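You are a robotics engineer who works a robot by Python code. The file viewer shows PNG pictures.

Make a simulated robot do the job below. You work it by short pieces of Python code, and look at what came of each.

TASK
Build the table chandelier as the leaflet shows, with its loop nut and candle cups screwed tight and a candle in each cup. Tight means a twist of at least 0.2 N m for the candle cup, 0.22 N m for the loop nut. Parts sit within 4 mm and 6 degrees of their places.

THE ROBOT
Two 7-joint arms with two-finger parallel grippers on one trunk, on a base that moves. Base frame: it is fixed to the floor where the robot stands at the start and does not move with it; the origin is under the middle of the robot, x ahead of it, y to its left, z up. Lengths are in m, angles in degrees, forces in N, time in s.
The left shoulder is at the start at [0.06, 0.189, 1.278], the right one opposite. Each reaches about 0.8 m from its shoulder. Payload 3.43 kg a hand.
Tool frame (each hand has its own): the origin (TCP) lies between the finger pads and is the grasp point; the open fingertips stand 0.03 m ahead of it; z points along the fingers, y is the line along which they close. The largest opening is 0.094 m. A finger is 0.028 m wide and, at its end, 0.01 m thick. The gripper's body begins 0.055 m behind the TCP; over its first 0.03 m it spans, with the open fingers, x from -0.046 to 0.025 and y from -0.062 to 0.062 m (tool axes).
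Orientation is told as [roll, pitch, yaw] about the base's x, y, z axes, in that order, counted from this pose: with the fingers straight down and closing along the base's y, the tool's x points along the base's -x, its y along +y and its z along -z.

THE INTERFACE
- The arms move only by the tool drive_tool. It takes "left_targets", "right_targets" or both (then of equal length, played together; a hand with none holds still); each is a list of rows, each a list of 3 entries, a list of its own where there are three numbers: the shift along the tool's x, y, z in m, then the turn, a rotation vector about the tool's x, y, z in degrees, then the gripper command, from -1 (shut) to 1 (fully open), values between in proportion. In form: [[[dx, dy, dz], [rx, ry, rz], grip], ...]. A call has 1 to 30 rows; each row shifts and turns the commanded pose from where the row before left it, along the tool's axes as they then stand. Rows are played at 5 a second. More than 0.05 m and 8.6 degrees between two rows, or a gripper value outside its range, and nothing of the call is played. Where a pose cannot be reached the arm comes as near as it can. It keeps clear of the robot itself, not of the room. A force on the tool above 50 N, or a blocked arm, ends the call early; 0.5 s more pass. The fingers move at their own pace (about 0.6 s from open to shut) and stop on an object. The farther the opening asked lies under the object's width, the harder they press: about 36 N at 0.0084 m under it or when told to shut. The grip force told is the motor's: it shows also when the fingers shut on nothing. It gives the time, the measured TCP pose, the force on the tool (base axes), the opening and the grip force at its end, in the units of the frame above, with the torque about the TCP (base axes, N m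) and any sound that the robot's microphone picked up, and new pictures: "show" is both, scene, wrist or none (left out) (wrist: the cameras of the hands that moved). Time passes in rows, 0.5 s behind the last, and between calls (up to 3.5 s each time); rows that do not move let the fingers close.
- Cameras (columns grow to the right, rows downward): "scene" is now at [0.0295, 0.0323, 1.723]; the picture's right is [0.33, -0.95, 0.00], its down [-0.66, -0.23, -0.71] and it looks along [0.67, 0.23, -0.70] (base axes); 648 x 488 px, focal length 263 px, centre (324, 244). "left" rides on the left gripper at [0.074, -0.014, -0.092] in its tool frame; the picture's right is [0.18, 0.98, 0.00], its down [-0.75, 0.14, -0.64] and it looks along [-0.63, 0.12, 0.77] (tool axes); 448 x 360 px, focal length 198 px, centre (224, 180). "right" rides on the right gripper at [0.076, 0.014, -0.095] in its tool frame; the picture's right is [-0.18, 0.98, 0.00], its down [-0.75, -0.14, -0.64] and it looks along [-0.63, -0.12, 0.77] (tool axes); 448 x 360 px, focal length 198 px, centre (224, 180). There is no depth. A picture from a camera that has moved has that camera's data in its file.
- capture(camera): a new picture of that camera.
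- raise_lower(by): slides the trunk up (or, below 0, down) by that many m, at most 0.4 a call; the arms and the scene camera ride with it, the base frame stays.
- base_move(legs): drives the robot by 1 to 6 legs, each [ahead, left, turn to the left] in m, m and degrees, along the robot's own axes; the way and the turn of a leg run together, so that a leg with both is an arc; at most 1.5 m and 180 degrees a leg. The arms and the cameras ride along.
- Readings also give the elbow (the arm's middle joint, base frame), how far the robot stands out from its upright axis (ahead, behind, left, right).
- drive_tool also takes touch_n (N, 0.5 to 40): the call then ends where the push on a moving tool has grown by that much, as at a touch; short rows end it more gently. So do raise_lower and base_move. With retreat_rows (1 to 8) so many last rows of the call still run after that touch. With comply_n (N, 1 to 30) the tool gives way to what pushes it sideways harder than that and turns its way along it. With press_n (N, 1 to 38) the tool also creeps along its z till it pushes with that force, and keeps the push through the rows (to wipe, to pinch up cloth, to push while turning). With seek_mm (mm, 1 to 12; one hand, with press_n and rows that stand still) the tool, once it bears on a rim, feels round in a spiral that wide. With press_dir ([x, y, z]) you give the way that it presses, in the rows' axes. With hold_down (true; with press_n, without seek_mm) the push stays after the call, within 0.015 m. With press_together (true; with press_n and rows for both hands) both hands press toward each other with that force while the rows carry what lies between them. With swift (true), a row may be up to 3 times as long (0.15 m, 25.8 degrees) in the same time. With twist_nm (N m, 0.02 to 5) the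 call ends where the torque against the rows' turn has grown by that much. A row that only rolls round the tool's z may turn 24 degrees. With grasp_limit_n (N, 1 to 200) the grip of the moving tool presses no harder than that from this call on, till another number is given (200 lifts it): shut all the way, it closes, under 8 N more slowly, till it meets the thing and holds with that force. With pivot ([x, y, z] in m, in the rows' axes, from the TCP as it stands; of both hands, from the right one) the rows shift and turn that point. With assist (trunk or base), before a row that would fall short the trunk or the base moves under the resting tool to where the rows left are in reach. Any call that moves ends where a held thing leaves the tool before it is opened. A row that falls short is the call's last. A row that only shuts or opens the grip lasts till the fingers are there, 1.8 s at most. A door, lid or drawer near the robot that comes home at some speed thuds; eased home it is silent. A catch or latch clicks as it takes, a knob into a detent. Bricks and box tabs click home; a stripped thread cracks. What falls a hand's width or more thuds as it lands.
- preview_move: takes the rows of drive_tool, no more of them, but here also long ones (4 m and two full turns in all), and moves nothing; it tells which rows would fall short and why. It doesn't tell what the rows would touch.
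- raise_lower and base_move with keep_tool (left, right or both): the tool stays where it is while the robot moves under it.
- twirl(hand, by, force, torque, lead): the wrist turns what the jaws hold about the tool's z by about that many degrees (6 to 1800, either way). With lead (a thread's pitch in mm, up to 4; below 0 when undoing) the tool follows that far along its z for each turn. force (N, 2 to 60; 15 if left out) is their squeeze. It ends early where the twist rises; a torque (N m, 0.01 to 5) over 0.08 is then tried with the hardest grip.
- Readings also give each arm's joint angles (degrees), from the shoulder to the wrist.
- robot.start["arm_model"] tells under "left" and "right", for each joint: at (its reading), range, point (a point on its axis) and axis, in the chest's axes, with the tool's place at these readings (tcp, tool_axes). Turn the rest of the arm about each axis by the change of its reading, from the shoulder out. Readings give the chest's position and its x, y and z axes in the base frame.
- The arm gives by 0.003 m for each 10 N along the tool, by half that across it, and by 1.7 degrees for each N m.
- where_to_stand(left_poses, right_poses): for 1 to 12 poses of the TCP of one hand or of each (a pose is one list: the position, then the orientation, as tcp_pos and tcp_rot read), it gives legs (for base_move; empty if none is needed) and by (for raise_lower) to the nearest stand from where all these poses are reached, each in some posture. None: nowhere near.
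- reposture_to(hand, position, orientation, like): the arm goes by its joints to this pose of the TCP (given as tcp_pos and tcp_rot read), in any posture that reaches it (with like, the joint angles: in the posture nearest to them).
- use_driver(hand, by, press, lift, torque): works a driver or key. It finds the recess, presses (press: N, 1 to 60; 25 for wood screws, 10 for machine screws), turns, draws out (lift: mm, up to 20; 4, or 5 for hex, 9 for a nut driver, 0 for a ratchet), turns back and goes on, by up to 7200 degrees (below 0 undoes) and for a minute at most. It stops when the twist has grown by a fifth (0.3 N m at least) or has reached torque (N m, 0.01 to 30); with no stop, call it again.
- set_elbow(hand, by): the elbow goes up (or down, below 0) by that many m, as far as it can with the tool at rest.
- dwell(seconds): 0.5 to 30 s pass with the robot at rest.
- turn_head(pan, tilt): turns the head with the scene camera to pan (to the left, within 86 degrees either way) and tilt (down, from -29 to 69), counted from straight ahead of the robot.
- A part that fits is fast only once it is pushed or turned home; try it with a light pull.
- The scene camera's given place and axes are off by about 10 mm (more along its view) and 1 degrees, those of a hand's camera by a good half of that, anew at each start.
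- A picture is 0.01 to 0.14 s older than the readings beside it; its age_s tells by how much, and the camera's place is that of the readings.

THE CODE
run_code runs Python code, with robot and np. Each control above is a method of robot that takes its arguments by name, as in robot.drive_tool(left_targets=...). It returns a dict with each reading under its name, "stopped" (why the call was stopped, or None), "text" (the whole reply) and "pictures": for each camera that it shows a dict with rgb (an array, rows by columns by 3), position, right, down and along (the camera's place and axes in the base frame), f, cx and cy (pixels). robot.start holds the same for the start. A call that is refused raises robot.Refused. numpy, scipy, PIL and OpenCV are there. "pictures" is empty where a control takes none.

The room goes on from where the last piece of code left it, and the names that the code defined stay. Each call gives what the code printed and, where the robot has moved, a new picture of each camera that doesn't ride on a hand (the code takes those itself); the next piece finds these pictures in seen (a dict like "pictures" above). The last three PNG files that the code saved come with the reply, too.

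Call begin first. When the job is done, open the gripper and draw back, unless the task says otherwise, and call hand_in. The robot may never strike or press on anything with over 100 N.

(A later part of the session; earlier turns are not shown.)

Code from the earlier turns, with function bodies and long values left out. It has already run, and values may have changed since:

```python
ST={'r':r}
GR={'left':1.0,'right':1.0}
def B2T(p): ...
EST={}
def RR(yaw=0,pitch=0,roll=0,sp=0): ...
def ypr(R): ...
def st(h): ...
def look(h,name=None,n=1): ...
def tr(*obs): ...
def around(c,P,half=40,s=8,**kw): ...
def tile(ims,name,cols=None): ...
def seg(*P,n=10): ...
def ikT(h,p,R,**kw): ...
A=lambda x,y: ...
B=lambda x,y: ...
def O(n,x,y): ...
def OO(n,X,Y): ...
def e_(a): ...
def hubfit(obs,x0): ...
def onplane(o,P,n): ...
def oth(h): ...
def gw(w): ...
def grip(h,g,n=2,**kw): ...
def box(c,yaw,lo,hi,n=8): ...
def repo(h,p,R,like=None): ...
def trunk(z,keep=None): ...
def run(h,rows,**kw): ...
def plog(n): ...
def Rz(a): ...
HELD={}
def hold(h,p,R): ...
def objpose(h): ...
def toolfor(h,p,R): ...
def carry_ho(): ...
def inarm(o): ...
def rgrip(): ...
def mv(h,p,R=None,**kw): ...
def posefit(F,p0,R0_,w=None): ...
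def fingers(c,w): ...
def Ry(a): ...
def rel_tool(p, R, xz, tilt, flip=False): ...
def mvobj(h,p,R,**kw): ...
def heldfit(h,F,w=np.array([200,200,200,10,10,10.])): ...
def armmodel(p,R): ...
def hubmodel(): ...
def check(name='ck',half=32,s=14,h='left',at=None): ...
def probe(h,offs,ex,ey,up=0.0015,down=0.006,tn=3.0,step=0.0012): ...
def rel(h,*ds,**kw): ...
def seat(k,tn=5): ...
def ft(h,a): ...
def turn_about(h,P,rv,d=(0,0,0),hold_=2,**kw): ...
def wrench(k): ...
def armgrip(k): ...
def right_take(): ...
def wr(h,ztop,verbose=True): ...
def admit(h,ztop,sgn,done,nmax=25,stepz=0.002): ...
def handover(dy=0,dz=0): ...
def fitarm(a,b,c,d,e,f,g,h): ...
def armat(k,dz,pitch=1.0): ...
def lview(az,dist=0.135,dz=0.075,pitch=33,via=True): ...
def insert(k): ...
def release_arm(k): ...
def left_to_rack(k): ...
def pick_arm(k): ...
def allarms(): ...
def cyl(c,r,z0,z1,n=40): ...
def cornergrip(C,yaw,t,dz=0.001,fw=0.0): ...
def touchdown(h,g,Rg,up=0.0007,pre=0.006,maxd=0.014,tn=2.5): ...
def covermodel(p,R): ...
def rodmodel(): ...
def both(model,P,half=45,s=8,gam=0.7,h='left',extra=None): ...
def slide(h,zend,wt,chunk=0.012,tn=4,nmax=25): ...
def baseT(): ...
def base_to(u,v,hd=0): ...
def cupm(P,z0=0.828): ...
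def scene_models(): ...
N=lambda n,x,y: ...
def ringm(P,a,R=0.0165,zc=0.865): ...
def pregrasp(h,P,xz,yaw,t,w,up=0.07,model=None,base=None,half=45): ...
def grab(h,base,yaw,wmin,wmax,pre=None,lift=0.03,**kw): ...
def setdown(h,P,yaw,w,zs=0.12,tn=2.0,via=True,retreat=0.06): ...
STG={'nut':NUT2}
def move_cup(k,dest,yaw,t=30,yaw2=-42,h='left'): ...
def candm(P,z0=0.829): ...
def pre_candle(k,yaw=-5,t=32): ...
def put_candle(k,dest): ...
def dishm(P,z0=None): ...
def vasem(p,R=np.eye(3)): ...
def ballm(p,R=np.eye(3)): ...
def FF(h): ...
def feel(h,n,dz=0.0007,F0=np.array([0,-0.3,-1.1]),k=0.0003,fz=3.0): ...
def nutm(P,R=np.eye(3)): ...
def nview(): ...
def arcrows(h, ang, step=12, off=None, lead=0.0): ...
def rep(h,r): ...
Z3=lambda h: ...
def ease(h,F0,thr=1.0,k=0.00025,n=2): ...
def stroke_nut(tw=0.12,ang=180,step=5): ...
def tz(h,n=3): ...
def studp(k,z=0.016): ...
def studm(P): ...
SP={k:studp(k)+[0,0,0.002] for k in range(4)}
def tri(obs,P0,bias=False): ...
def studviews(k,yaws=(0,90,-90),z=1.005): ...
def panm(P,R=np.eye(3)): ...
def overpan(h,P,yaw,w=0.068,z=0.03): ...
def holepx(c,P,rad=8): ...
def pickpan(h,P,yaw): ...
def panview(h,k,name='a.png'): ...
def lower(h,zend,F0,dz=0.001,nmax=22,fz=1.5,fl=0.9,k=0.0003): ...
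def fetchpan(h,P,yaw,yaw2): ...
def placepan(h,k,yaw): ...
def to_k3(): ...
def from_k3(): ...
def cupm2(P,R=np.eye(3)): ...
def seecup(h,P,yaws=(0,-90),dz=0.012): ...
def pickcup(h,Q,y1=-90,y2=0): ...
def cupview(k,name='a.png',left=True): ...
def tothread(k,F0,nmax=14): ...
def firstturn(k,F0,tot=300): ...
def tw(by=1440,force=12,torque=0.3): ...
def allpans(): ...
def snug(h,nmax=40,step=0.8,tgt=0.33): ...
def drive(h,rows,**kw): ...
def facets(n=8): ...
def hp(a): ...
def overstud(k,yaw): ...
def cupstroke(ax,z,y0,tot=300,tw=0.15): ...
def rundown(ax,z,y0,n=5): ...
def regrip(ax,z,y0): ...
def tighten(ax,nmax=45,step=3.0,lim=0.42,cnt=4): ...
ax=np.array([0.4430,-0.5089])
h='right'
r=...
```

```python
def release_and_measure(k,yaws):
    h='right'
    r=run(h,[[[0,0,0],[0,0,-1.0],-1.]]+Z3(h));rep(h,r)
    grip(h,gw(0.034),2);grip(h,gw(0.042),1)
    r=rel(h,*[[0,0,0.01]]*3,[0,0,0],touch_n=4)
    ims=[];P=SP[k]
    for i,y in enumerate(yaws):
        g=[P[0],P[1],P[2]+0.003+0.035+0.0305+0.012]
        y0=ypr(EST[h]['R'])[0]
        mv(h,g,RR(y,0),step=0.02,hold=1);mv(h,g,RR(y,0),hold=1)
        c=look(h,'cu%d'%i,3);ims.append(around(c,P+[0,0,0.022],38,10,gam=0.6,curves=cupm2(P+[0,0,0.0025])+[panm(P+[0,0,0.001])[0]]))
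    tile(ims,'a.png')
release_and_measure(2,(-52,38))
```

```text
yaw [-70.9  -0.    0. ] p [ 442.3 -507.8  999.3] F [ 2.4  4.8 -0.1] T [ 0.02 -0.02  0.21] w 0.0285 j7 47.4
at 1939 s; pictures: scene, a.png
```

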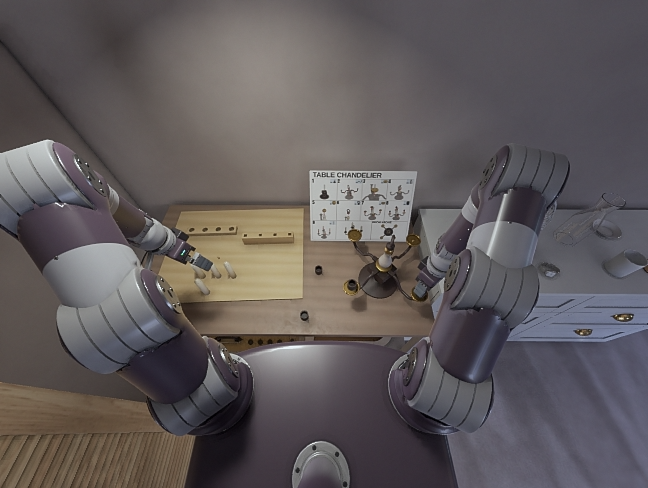

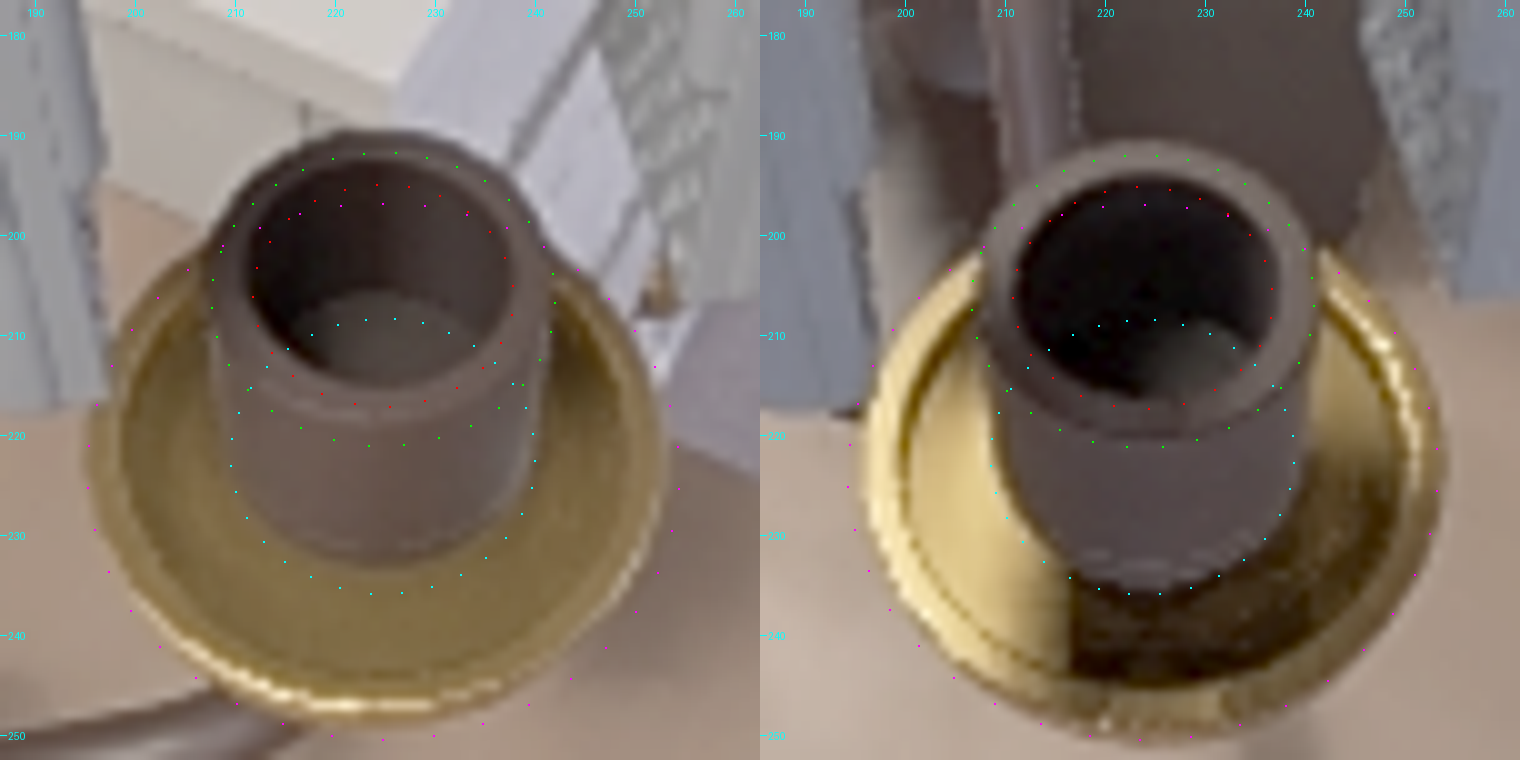

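```python
CT={}
CT[2]=tri([('cu0',(224.2,204.0)),('cu1',(224.3,205.3))],SP[2]+[0,0,0.038]);print(CT[2]-SP[2])
mv('right',[0.42,-0.49,1.10],RR(20,0));mv('right',[0.41,-0.32,1.12],RR(0,0));mv('right',[0.50,-0.19,1.10],RR(0,0));mv('right',[0.59,-0.175,1.05],RR(0,0))
P=STG['cup1'].copy();P[2]=0.82
print(ST['r']['chest position'],ikT('right',[P[0],P[1],0.866],RR(0,0)))
tile(seecup('right',P),'a.png');st('right')
```

```text
tri [ 0.4435 -0.5086  0.9886] res [ 0.3  0.3  0.3 -0.3]
[ 0.0006 -0.0005  0.0385]
SHORT right [-0.0037 -0.0006  0.0028]
[0.1765, -0.1037, 1.3254] (array([-24.,  97.,  -6.,  53.,  -0.,  36.,  24.]), 0.0)
right p [ 0.6001 -0.1743  0.8974] ypr [-90.2  -0.    0.5] F [ 0.5 -0.4 -0.4] T [0.01 0.03 0.02] w 0.0397 ff 0.1 q [-23.9, 87.1, -0.3, 58.9, -0.1, 33.7, 114.2]
at 1952 s; pictures: scene, a.png
```

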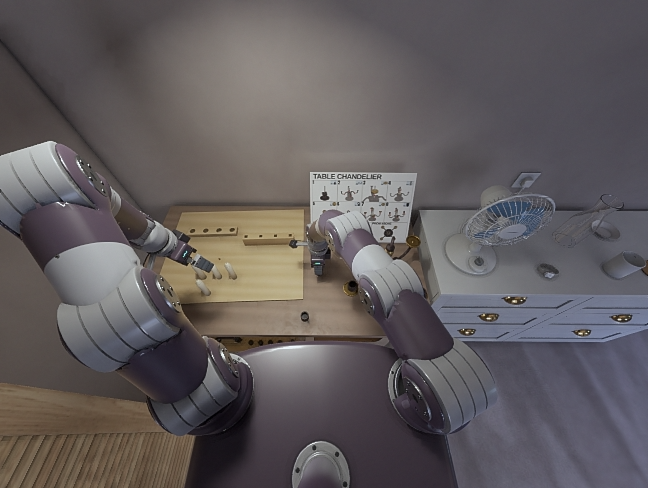

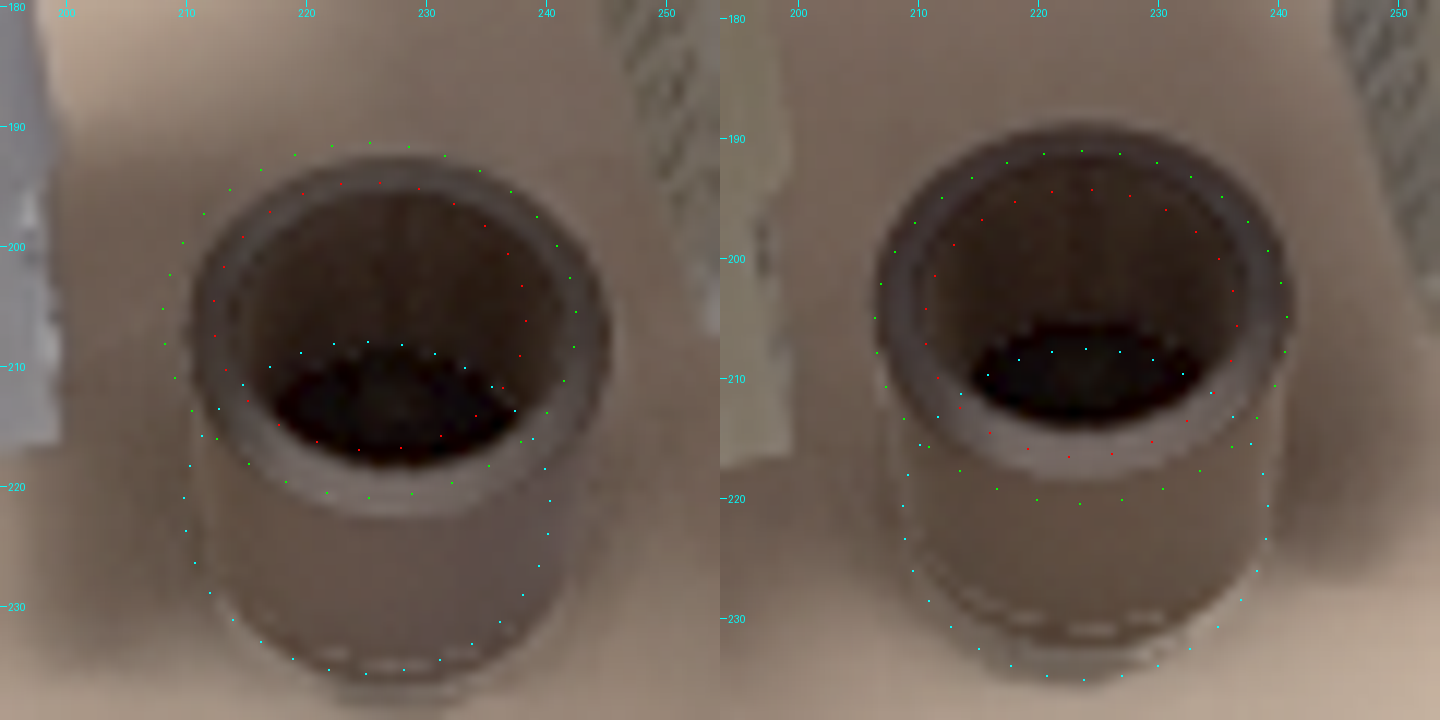

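```python
s=seen['scene']
def sray(x,y):
    d=np.array(s['along'])+np.array(s['right'])*(x-s['cx'])/s['f']+np.array(s['down'])*(y-s['cy'])/s['f'];return B2T(s['position']),B2T(d)
for x,y,z in ((365,172,1.09),(365,172,1.05),(400,243,0.82)):
    o,d=sray(x,y);print(o+d*(z-o[2])/d[2])
Q=tri([('cu0',(227.8,207.4)),('cu1',(223.8,203.5))],P+[0,0,0.035])
im=pickcup('right',Q);print(HELD['right'][0])
HELD['right']=(np.array([0,0.0001,HELD['right'][0][2]]),np.diag([-1.,1,-1]))
mv('right',[0.60,-0.18,1.06],RR(0,0));mv('right',[0.67,-0.28,1.07],RR(0,0))
im.save('a.png')
```

```text
[ 0.8996 -0.3424  1.09  ]
[ 0.9475 -0.3517  1.05  ]
[ 0.76  -0.517  0.82 ]
tri [ 0.5997 -0.1767  0.853 ] res [ 0.3 -0.3  0.3  0.3]
right p [ 0.5998 -0.176   0.8664] ypr [-90.   -0.   -0.1] F [-1.2  0.1  0.6] T [0.   0.02 0.01] w 0.0289 ff 35.9 q [-23.7, 93.8, -1.3, 52.1, 0.1, 35.5, 113.6] 
right p [ 0.5994 -0.1753  0.8668] ypr [ 0. -0.  0.] F [ 0.2 -0.   0.7] T [-0.01 -0.01 -0.02] w 0.0289 ff 36.0 q [-23.7, 92.9, 0.5, 50.9, 0.0, 35.6, 23.7] 
right p [ 0.5991 -0.175   0.8969] ypr [ 0. -0.  0.] F [ 0.2  0.1 -1.8] T [-0.    0.03  0.01] w 0.0289 ff 36.5 q [-23.9, 86.0, 2.1, 57.2, 0.0, 34.6, 23.8] 
[0.0001 0.0002 0.0468]
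at 1967 s; pictures: scene, a.png
```

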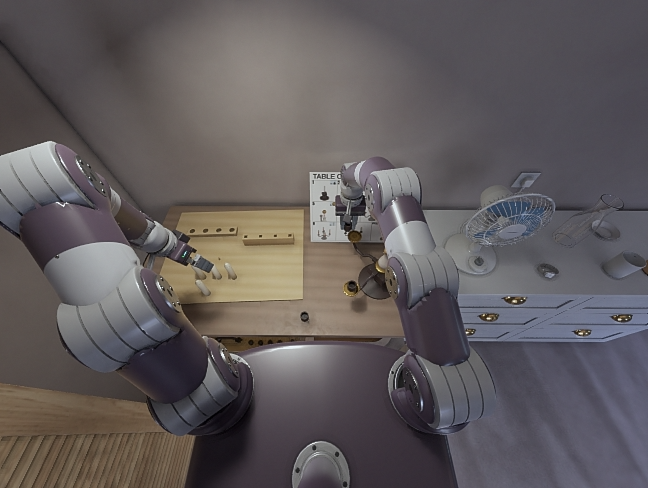

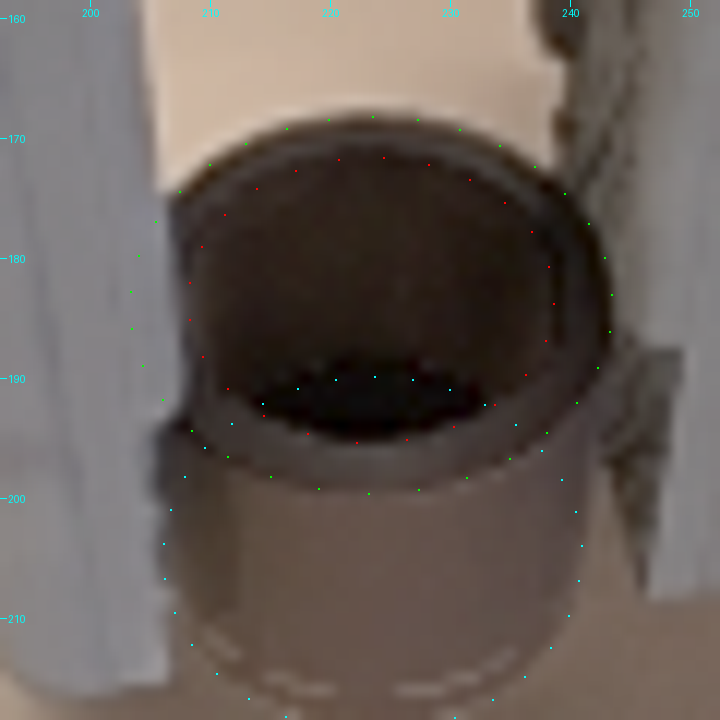

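```python
def tothread(k,F0,nmax=16):
    h='right';P=SP[k]
    for i in range(nmax):
        F=FF(h)-F0;z=objpose(h)[0][2]-P[2]
        if F[2]>1.5 and np.linalg.norm(F[:2])<1.3:return z<0.0095
        d=np.r_[np.clip(F[:2]*0.00015,-0.0005,0.0005),-0.0007 if F[2]<1.5 and np.linalg.norm(F[:2])<2 else (0.0003 if F[2]>3.5 else 0)]
        if np.linalg.norm(F[:2])<0.9:d[:2]=0
        r=rel(h,d,[0,0,0],[0,0,0],[0,0,0]);print((d*1000).round(1),(FF(h)-F0).round(1),((objpose(h)[0]-P)*1000).round(1),B2T(r[h+'_ft_torque']).round(2))
    return False
F0=overstud(0,157);i1=cupview(0,None,False);print(F0);F0=np.array([0,0,-0.9])
ok=tothread(0,F0);print(ok);i2=cupview(0,None,False)
if ok:print(firstturn(0,F0))
tile(i1+i2,'a.png')
```

```text
right p [ 0.6893 -0.3149  1.008 ] ypr [157.    0.1   0.2] F [-0.5  1.  -1.4] T [-0.03 -0.    0.01] w 0.0289 ff 36.0 q [-6.6, 78.0, 0.4, 50.0, -0.1, 51.6, -150.4] 
obj-SP [-0.  -0.2 12.9] F [ 0.1  0.  -0.8]
[ 0.1  0.  -0.8]
[ 0.   0.  -0.7] [-0.1 -0.1  0. ] [-0.  -0.2 12. ] [ 0.03 -0.05  0.03]
[ 0.   0.  -0.7] [-0.6 -0.3  0.9] [-0.  -0.1 11.4] [ 0.01  0.06 -0.03]
[ 0.   0.  -0.7] [-0.7  0.   2. ] [ 0.1  0.1 10.8] [-0.03  0.08 -0.02]
False
obj-SP [ 0.1  0.1 10.8] F [-0.7  0.   1.1]
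at 1978 s; pictures: scene, a.png
```

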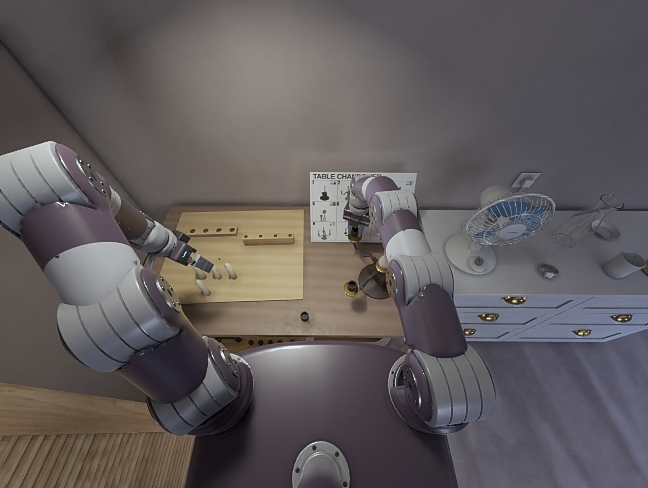

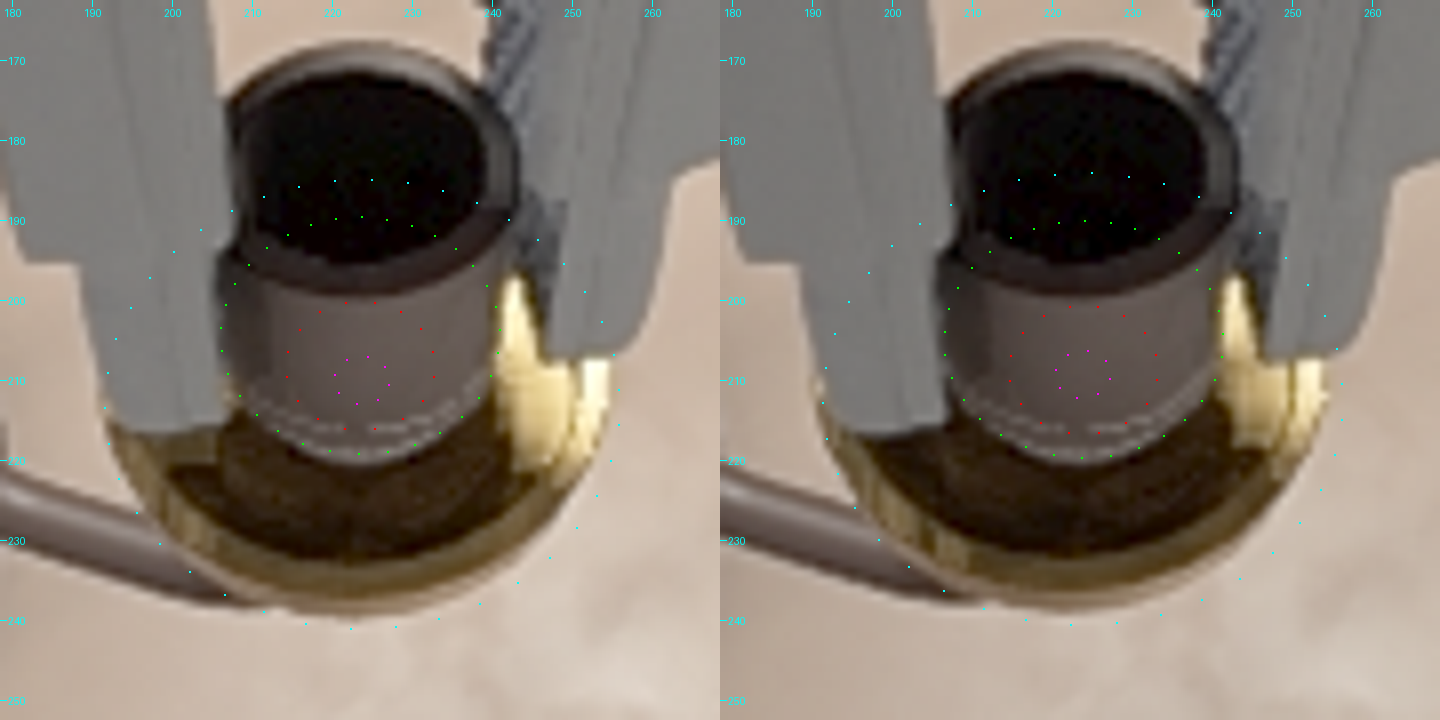

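```python
rel('right',[0,0,0.0015],[-0.0014,-0.0001,0],[0,0,0],[0,0,0],[0,0,0]);print(FF('right'))
ok=tothread(0,F0);print(ok);i2=cupview(0,None,False)
if ok:print(firstturn(0,F0))
tile(i2+cupview(0,None,False),'a.png')
```

```text
[ 0.8 -0.1 -0.4]
[ 0.   0.  -0.7] [ 1.  -0.4  1.3] [-1.4 -0.1 11.6] [-0.04 -0.06  0.  ]
[ 0.2 -0.1 -0.7] [-1.4  0.2 -1.1] [-1.3 -0.  10.7] [ 0.03 -0.03 -0.04]
[-0.2  0.  -0.7] [-0.2  0.1 -0.2] [-1.5 -0.1 10. ] [ 0.05 -0.04  0.  ]
[ 0.   0.  -0.7] [0.1 0.5 1.8] [-1.6  0.1  9.3] [ 0.02  0.01 -0.01]
True
obj-SP [-1.6  0.1  9.3] F [0.1 0.5 0.9]
yaw [57.3 -0.3  0. ] p [ 687.6 -313.4 1004.1] F [2.  0.6 0.9] T [-0.03 -0.    0.04] w 0.0285 j7 -50.4 
    [-1.8  1.3  9. ]
  ease [0.5 0.2 0. ] [-0.3  0.7  1.1]
yaw [-43.1  -0.1  -0.4] p [ 688.7 -314.6 1003.5] F [-0.5 -0.1  1.9] T [-0.01 -0.01 -0.06] w 0.0285 j7 49.8 
    [-0.7  0.2  8.4]
yaw [-143.     0.4   -0.1] p [ 687.7 -315.2 1003. ] F [-1.  -0.8  1.5] T [-0.12  0.01 -0.04] w 0.0285 j7 149.6 
    [-1.8 -0.5  7.9]
  ease [-0.2 -0.2  0. ] [-1.2 -0.1  3.3]
pull [-1.1  0.4  1.8] [-1.8 -0.7  8.4]
pull [-1.9 -1.3  1. ] [-1.6 -0.6  8.6]
pull [-2.3 -0.7 -1.1] [-1.4 -0.4  9.2]
False
obj-SP [-1.4 -0.4  9.2] F [-2.3 -0.7 -2. ]
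at 1996 s; pictures: scene, a.png
```

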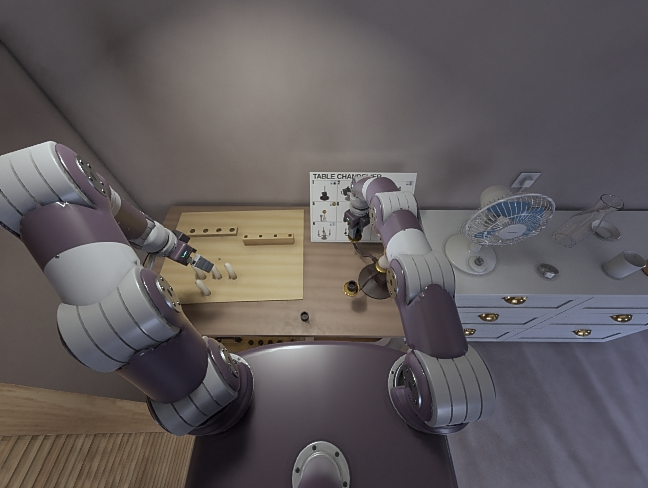

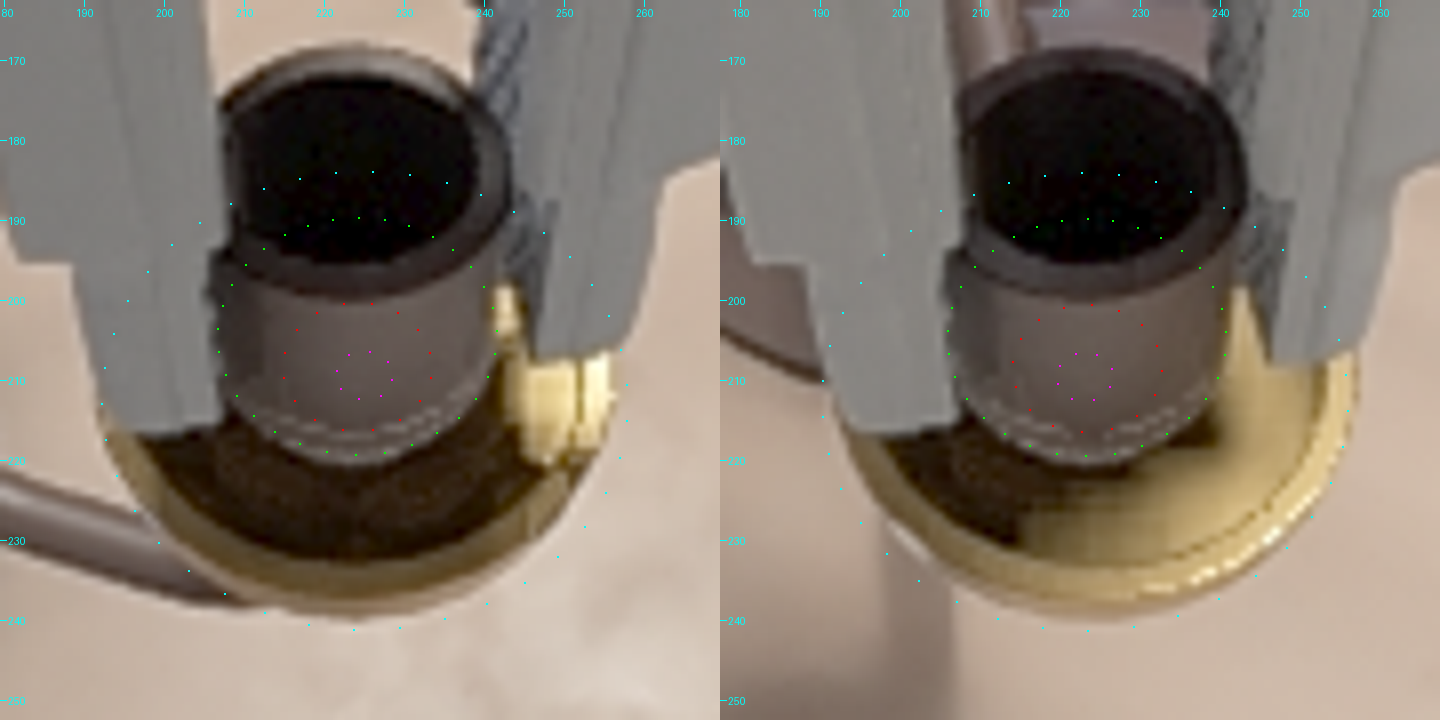

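```python
h='right';ease(h,F0,thr=1.2,n=1)
for i in range(2):
    r=rel(h,[0,0,0.0006],[0,0,0],[0,0,0],[0,0,0]);F=FF(h)-F0;print('pull',F.round(1),((objpose(h)[0]-SP[0])*1000).round(1))
    if F[2]<-2:break
r=rel(h,[0,0,-0.0010],[0,0,0],[0,0,0],[0,0,0]);rep(h,r)
```

```text
ease [-0.6 -0.2  0. ] [-1.2 -1.7 -1.6]
pull [-0.5 -1.2 -1.6] [-1.8 -0.4  9.4]
pull [ 0.1  0.4 -4. ] [-1.7 -0.3  9.8]
yaw [-142.9    0.1   -0.2] p [ 687.5 -315.1 1003.9] F [ 0.4  0.8 -3.6] T [ 0.06 -0.19 -0.05] w 0.0285 j7 149.4
at 2000 s; pictures: scene
```

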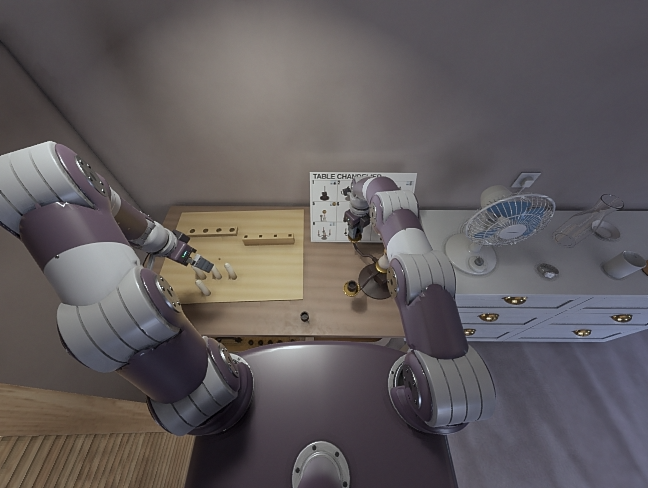

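```python
rel(h,[0,0,-0.0008],[0,0,0])
ax=np.array([0.6877,-0.3146])
print(rundown(ax,1.0030,157))
cupview(0,'a.png',False)
```

```text
yaw [157.2  -0.3   0. ] p [ 687.8 -314.8 1003.3] F [ 0.5 -0.1 -0.1] T [ 0.01 -0.02  0.01] w 0.0285 j7 -150.3 
yaw [ 6.8 -0.1  0.1] p [ 688.1 -314.2 1002.3] F [2.4 1.  2.6] T [-0.14  0.01  0.04] w 0.0285 j7 -0.3 
  ease [0.5 0.2 0. ] [0.9 0.8 2.3]
yaw [-143.2   -0.     0. ] p [ 688.  -314.8 1002.1] F [0.2 0.2 2.5] T [-0.17  0.21  0.03] w 0.0285 j7 149.7 
yaw [156.9   0.2   0.2] p [ 687.8 -314.5 1001.9] F [-1.4 -0.5 -0. ] T [-0.02  0.08 -0.07] w 0.0284 j7 -150.2 
yaw [ 7.2 -0.2 -0.2] p [ 687.8 -314.5 1000.9] F [-0.4 -0.7  2.6] T [-0.27 -0.    0.01] w 0.0284 j7 -0.1 
yaw [-142.9    0.3    0.2] p [ 688.  -314.3 1000.7] F [ 0.1 -1.2  2.3] T [-0.12  0.16  0.01] w 0.0284 j7 150.1 
yaw [156.5   0.2   0.3] p [ 687.8 -314.2 1000.8] F [0.9 0.3 0.3] T [ 0.04 -0.03  0.  ] w 0.0286 j7 -149.7 
yaw [ 6.8 -0.   0. ] p [ 688.6 -313.7  999.4] F [2.1 0.4 2.4] T [ 0.05 -0.15 -0.03] w 0.0286 j7 0.0 
  ease [0.4 0.1 0. ] [1.2 0.7 1. ]
yaw [-143.2    0.6    0.1] p [ 688.2 -313.6  999.1] F [-0.8 -1.4  2.7] T [-0.23 -0.04  0.02] w 0.0286 j7 150.2 
  ease [-0.2 -0.3  0. ] [-0.   0.1  2.7]
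yaw [157.1  -0.1  -0.2] p [ 687.9 -314.8 1000.5] F [-0.1 -0.1 -0. ] T [ 0.   -0.03  0.02] w 0.0284 j7 -150.7 
yaw [ 6.6 -0.2 -0.4] p [ 687.5 -314.5 1000.1] F [-1.7  0.2  2.8] T [-0.25  0.13  0.  ] w 0.0284 j7 0.2 
  ease [-0.3  0.   0. ] [-1.9 -1.1  2.4]
yaw [-89.   -0.   -0.2] p [ 688.3 -314.   999.3] F [ 0.1  0.7 -0.5] T [ 0.02 -0.   -0.08] w 0.0284 j7 95.7 stopped in row 11 (right hand): the torque grew by the amount asked; the commanded pose is now the measured one
True
obj-SP [-1.   0.9  4.2] F [ 0.1  0.7 -0.5]
at 2062 s; pictures: scene, a.png
```

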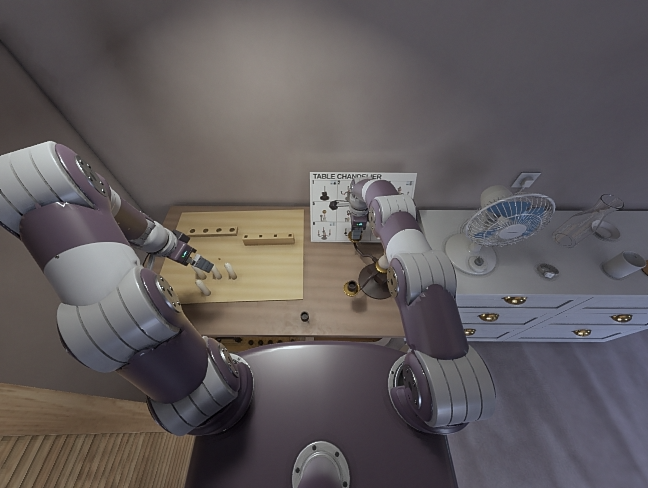

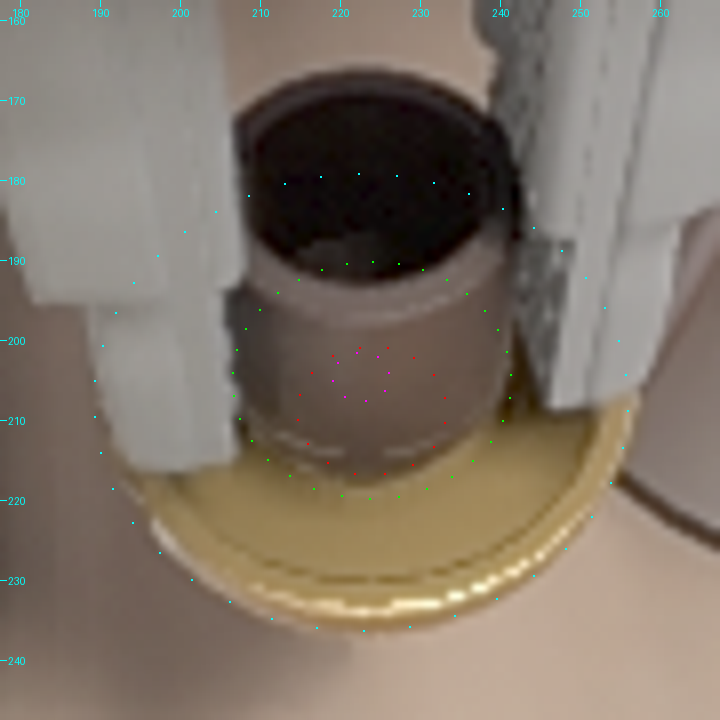

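```python
regrip(ax,0.9995,120)
print(tighten(ax,nmax=55,lim=0.42))
cupview(0,'b.png',False)
release_and_measure(0,(-52,38))
```

```text
yaw [120.1  -0.   -0.2] p [ 687.6 -314.4 1000. ] F [0.8 0.3 0.2] T [-0.02 -0.01 -0.03] w 0.0284 j7 -113.4 
yaw [120.1  -0.   -0.2] p [ 687.7 -314.4 1000.2] F [1.7 0.5 0.3] T [ 0.03 -0.04  0.04] w 0.0284 j7 -113.4 
0.15/28.4 0.18/28.4 0.12/28.4 0.16/28.4 0.13/28.4 0.19/28.4 0.20/28.4 0.19/28.4 0.21/28.4 0.17/28.4 0.20/28.4 0.24/28.4 0.21/28.4 0.22/28.4 0.22/28.4 0.25/28.4 0.28/28.4 0.28/28.4 0.27/28.4 0.27/28.4 0.30/28.4 0.34/28.4 0.33/28.4 0.35/28.4 0.32/28.4 0.37/28.4 0.40/28.4 0.38/28.4 0.42/28.4 0.40/28.4 0.40/28.4 0.44/28.4 0.46/28.4 
yaw [21.8  0.1 -0.2] p [ 689.  -315.4 1000.5] F [4.4 0.1 1.3] T [-0.3   0.02  0.46] w 0.0284 j7 -15.0 
True
obj-SP [-0.1 -0.5  5.4] F [4.4 0.1 1.3]
yaw [21.8 -0.  -0.2] p [ 688.9 -315.4 1000.3] F [ 2.4 -0.2  0.1] T [-0.21 -0.02  0.09] w 0.0284 j7 -15.2
at 2097 s; pictures: scene, b.png, a.png
```

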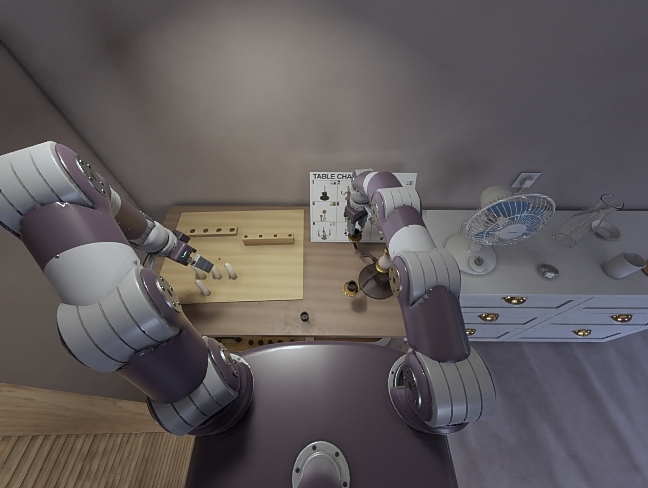

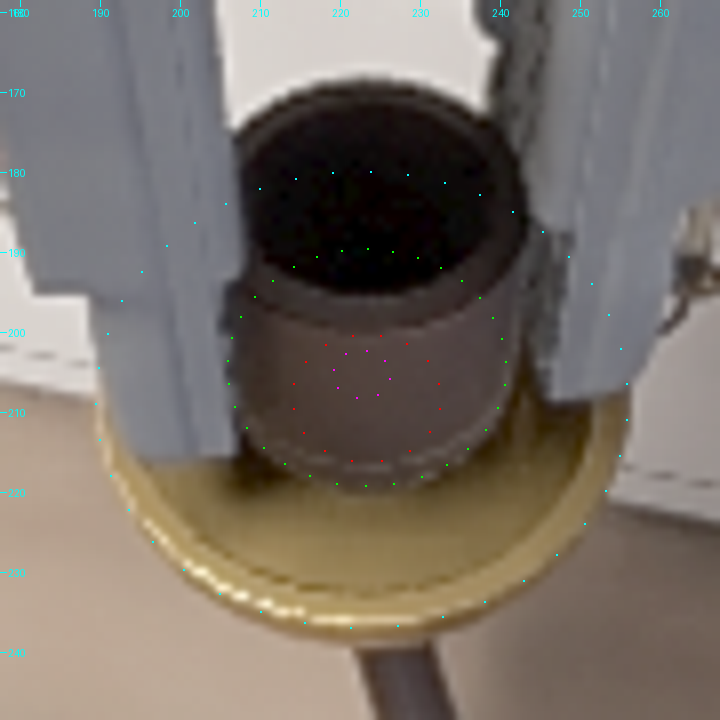

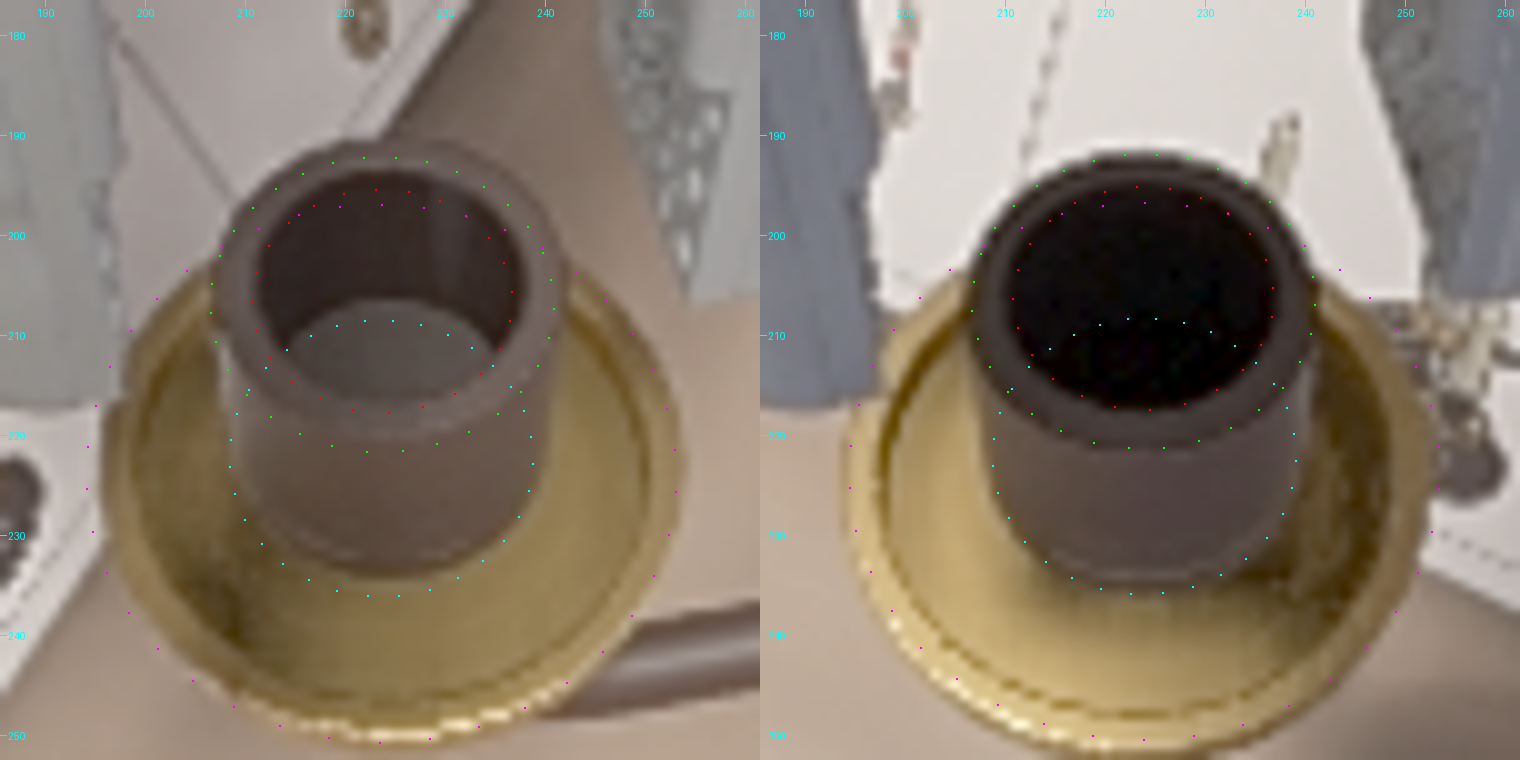

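```python
CT[0]=tri([('cu0',(224.4,205.1)),('cu1',(223.6,206.4))],SP[0]+[0,0,0.038]);print(CT[0]-SP[0])
mv('right',[0.67,-0.29,1.09],RR(0,0));mv('right',[0.55,-0.19,1.09],RR(0,0));mv('right',[0.42,-0.125,1.05],RR(0,0))
P=STG['cup3'].copy();P[2]=0.82
tile(seecup('right',P),'a.png');st('right')
```

```text
tri [ 0.6885 -0.3153  0.9868] res [ 0.3  0.4  0.3 -0.4]
[-0.0007 -0.0004  0.0385]
right p [ 0.414  -0.1245  0.8971] ypr [-90.    0.1  -0.2] F [ 0.3  0.3 -0.5] T [ 0.01 -0.03 -0.01] w 0.0404 ff 0.0 q [-42.8, 56.6, 39.1, 73.4, 0.1, 10.9, 132.8]
at 2107 s; pictures: scene, a.png
```

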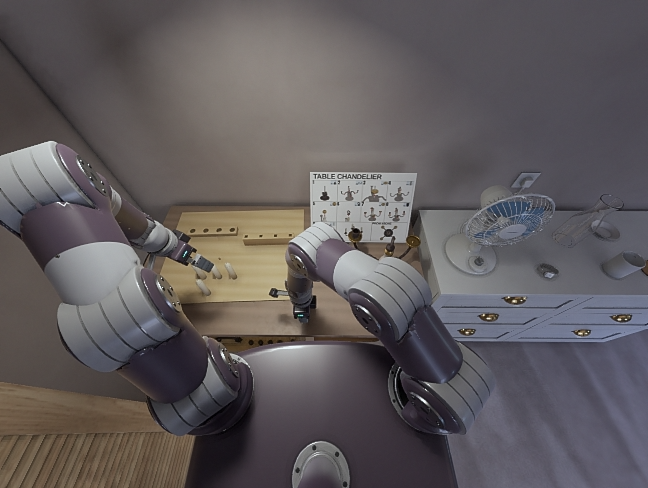

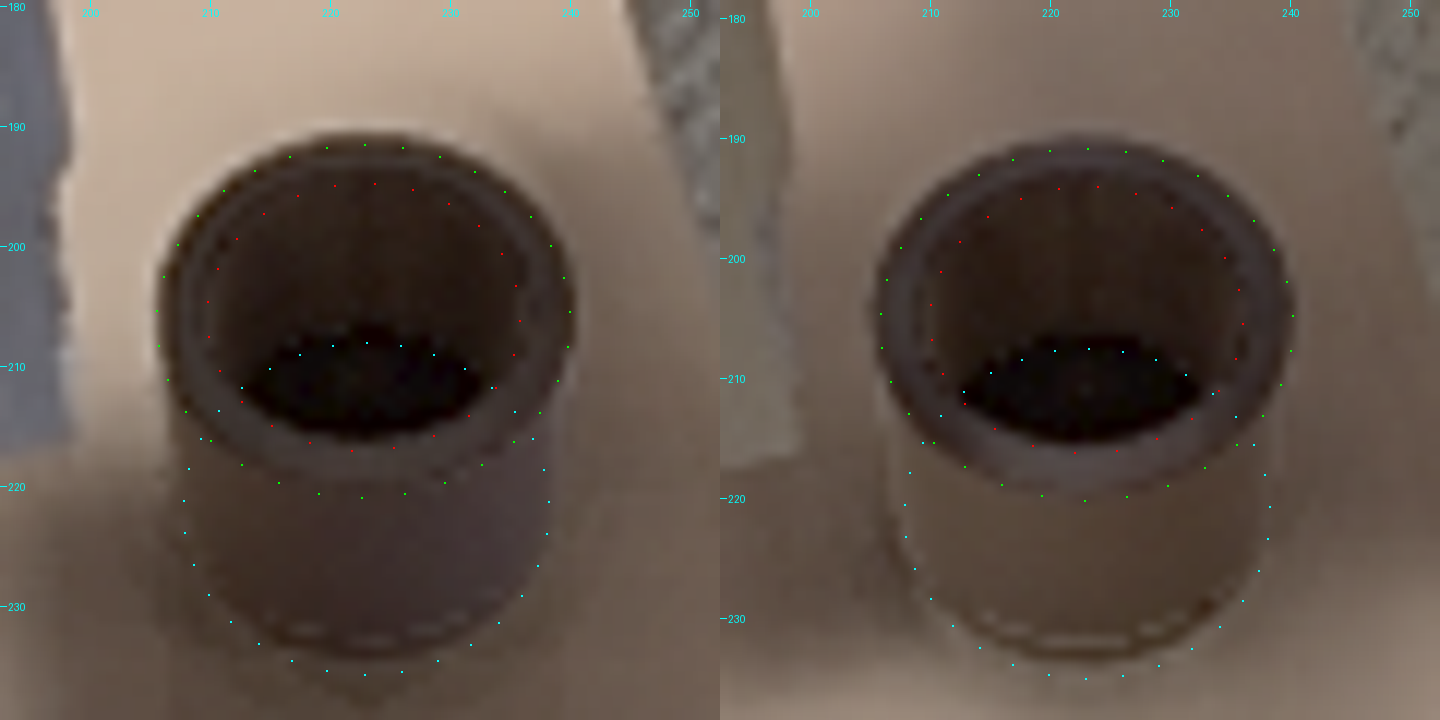

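```python
Q=tri([('cu0',(222.9,205.0)),('cu1',(222.7,204.6))],P+[0,0,0.035])
im=pickcup('right',Q);print(HELD['right'][0])
HELD['right']=(np.array([0,0.0001,HELD['right'][0][2]]),np.diag([-1.,1,-1]))
mv('right',[0.415,-0.13,1.10],RR(0,0));to_k3()
F0=overstud(3,135);i1=cupview(3,None,False);print(F0);F0=np.array([0,0,-0.9])
tile([im]+i1,'a.png')
```

```text
tri [ 0.4145 -0.1251  0.8552] res [-0.  0. -0. -0.]
right p [ 0.4144 -0.1252  0.8665] ypr [-90.2  -0.1  -0.1] F [0.7 0.3 0.9] T [ 0.   -0.01  0.  ] w 0.0284 ff 36.3 q [-42.5, 62.8, 38.3, 68.9, 1.0, 9.9, 131.7] 
right p [ 0.4149 -0.127   0.8669] ypr [ 0.1 -0.3 -0.1] F [-0.7 -0.1 -0.5] T [0.02 0.04 0.  ] w 0.0285 ff 35.5 q [-42.5, 63.1, 37.5, 69.5, 0.2, 10.0, 42.1] 
right p [ 0.4146 -0.1267  0.8967] ypr [ 0.1 -0.2 -0.1] F [-0.1 -0.7 -1. ] T [-0.02 -0.01 -0.02] w 0.0285 ff 36.4 q [-42.6, 56.9, 38.3, 74.1, 0.2, 10.7, 42.3] 
[-0.0003  0.0004  0.0469]
right p [ 0.6625 -0.5328  1.0091] ypr [134.9  -0.1  -0.1] F [-0.1  0.2 -1.5] T [0.01 0.03 0.04] w 0.0285 ff 35.7 q [16.5, 70.6, 13.1, 45.6, 0.1, 50.4, -151.5] 
obj-SP [ 0.   0.2 13. ] F [ 0.5 -0.3 -1. ]
[ 0.5 -0.3 -1. ]
at 2135 s; pictures: scene, a.png
```

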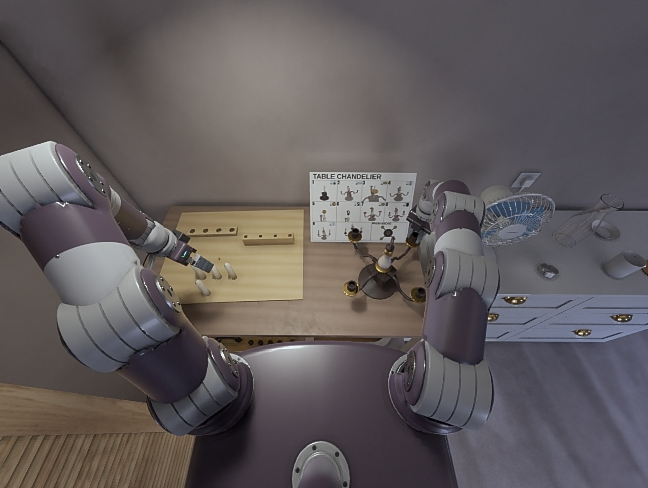

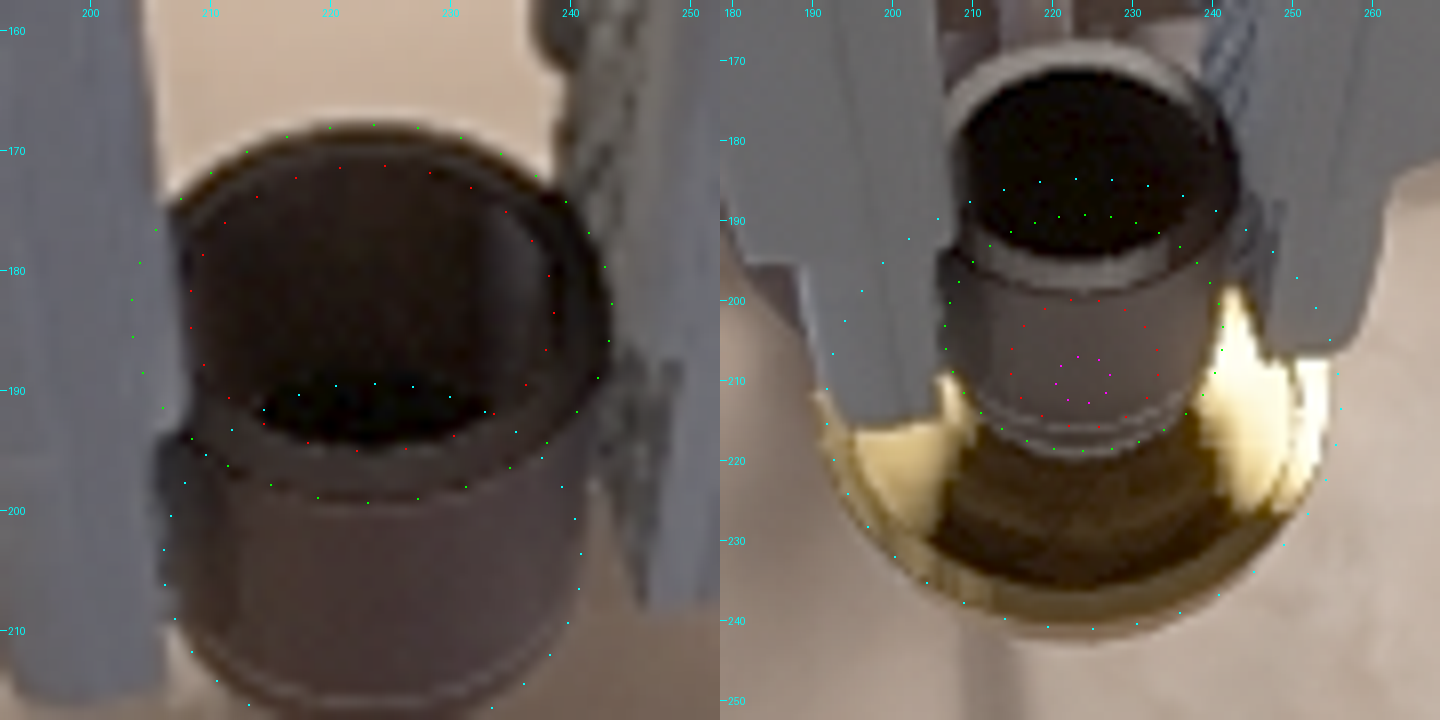

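```python
def firstturn(k,F0,tot=300):
    h='right';P=SP[k]
    for a in [tot/3]*3:
        r=run(h,arcrows(h,a,10,off=(0,0))+Z3(h),press_n=2.5,twist_nm=0.12);rep(h,r);print('   ',((objpose(h)[0]-P)*1000).round(1))
        if r['stopped']:return False
        ease(h,F0,thr=1.2,n=1)
    for i in range(5):
        r=rel(h,[0,0,0.0007],[0,0,0],[0,0,0],[0,0,0]);F=FF(h)-F0;print('pull',F.round(1),((objpose(h)[0]-P)*1000).round(1))
        if F[2]<-1.8:
            rel(h,[0,0,-0.001],[0,0,0]);return True
    return False
rel('right',[0,-0.0006,0],[0,0,0],[0,0,0],[0,0,0])
ok=tothread(3,F0);print(ok);i2=cupview(3,None,False)
if ok:print(firstturn(3,F0))
tile(i2+cupview(3,None,False),'a.png')
```

```text
[ 0.   0.  -0.7] [ 0.3  0.2 -0.3] [ 0.   0.1 12.3] [-0.04  0.    0.  ]
[ 0.   0.  -0.7] [-0.  -0.1 -0.1] [ 0.   0.1 11.6] [0.02 0.02 0.  ]
[ 0.   0.  -0.7] [0.1 0.2 0. ] [-0.1  0.1 11. ] [ 0.02 -0.03  0.01]
[ 0.   0.  -0.7] [-0.2  0.3 -0.3] [-0.   0.1 10.4] [-0.02 -0.01  0.  ]
[ 0.   0.  -0.7] [ 0.6 -0.7 -1.8] [-0.1  0.1  9.5] [ 0.01 -0.03 -0.04]
[ 0.1 -0.1 -0.7] [ 0.2 -0.1 -1.7] [-0.1  0.   8.7] [-0.   -0.02 -0.02]
[ 0.   0.  -0.7] [ 1.5 -2.7  0. ] [-0.1  0.   8. ] [0.07 0.04 0.02]
[ 0.2 -0.4  0. ] [ 2.  -0.4  0.4] [-0.1 -0.3  8. ] [ 0.07 -0.02 -0.03]
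[ 0.3 -0.1  0. ] [ 0.9 -0.6  1. ] [ 0.1 -0.3  8. ] [ 0.07  0.04 -0.06]
[ 0.1 -0.1 -0.7] [ 0.7 -1.2  3.1] [ 0.2 -0.4  7.5] [0.12 0.08 0.01]
[ 0.1 -0.2  0. ] [ 0.7 -1.5  2.7] [ 0.3 -0.5  7.7] [ 0.13  0.06 -0.01]
[ 0.1 -0.2  0. ] [-0.6 -0.8  3.1] [ 0.5 -0.6  7.7] [0.14 0.13 0.03]
True
obj-SP [ 0.5 -0.6  7.7] F [-0.6 -0.8  2.2]
yaw [35.1 -0.1  0.5] p [ 664.2 -533.8 1002.7] F [-1.1  1.5  1.2] T [ 0.13  0.02 -0.02] w 0.0285 j7 -51.9 
    [ 1.4 -0.3  6.6]
  ease [-0.3  0.4  0. ] [-0.6  0.1  1.7]
yaw [-65.1  -0.2  -0.2] p [ 664.1 -533.7 1003.2] F [-0.2 -0.6  1.9] T [-0.02 -0.02  0.  ] w 0.0285 j7 48.6 
    [ 1.5 -0.5  7.1]
yaw [-164.9    0.1   -0.5] p [ 664.3 -532.5 1002.7] F [-0.4 -0.1  1.1] T [ 0.05  0.07 -0.02] w 0.0285 j7 148.3 
    [1.7 0.8 6.5]
pull [-0.7  1.5  1.1] [1.6 0.8 6.9]
pull [-0.9  1.3 -0.3] [1.5 0.8 7.3]
pull [-1.7  0.9 -1.5] [1.6 0.9 8. ]
pull [-1.8  2.7 -3.1] [1.8 0.9 8.4]
True
obj-SP [1.8 0.8 7.5] F [-2.2  0.9 -3.1]
at 2160 s; pictures: scene, a.png
```

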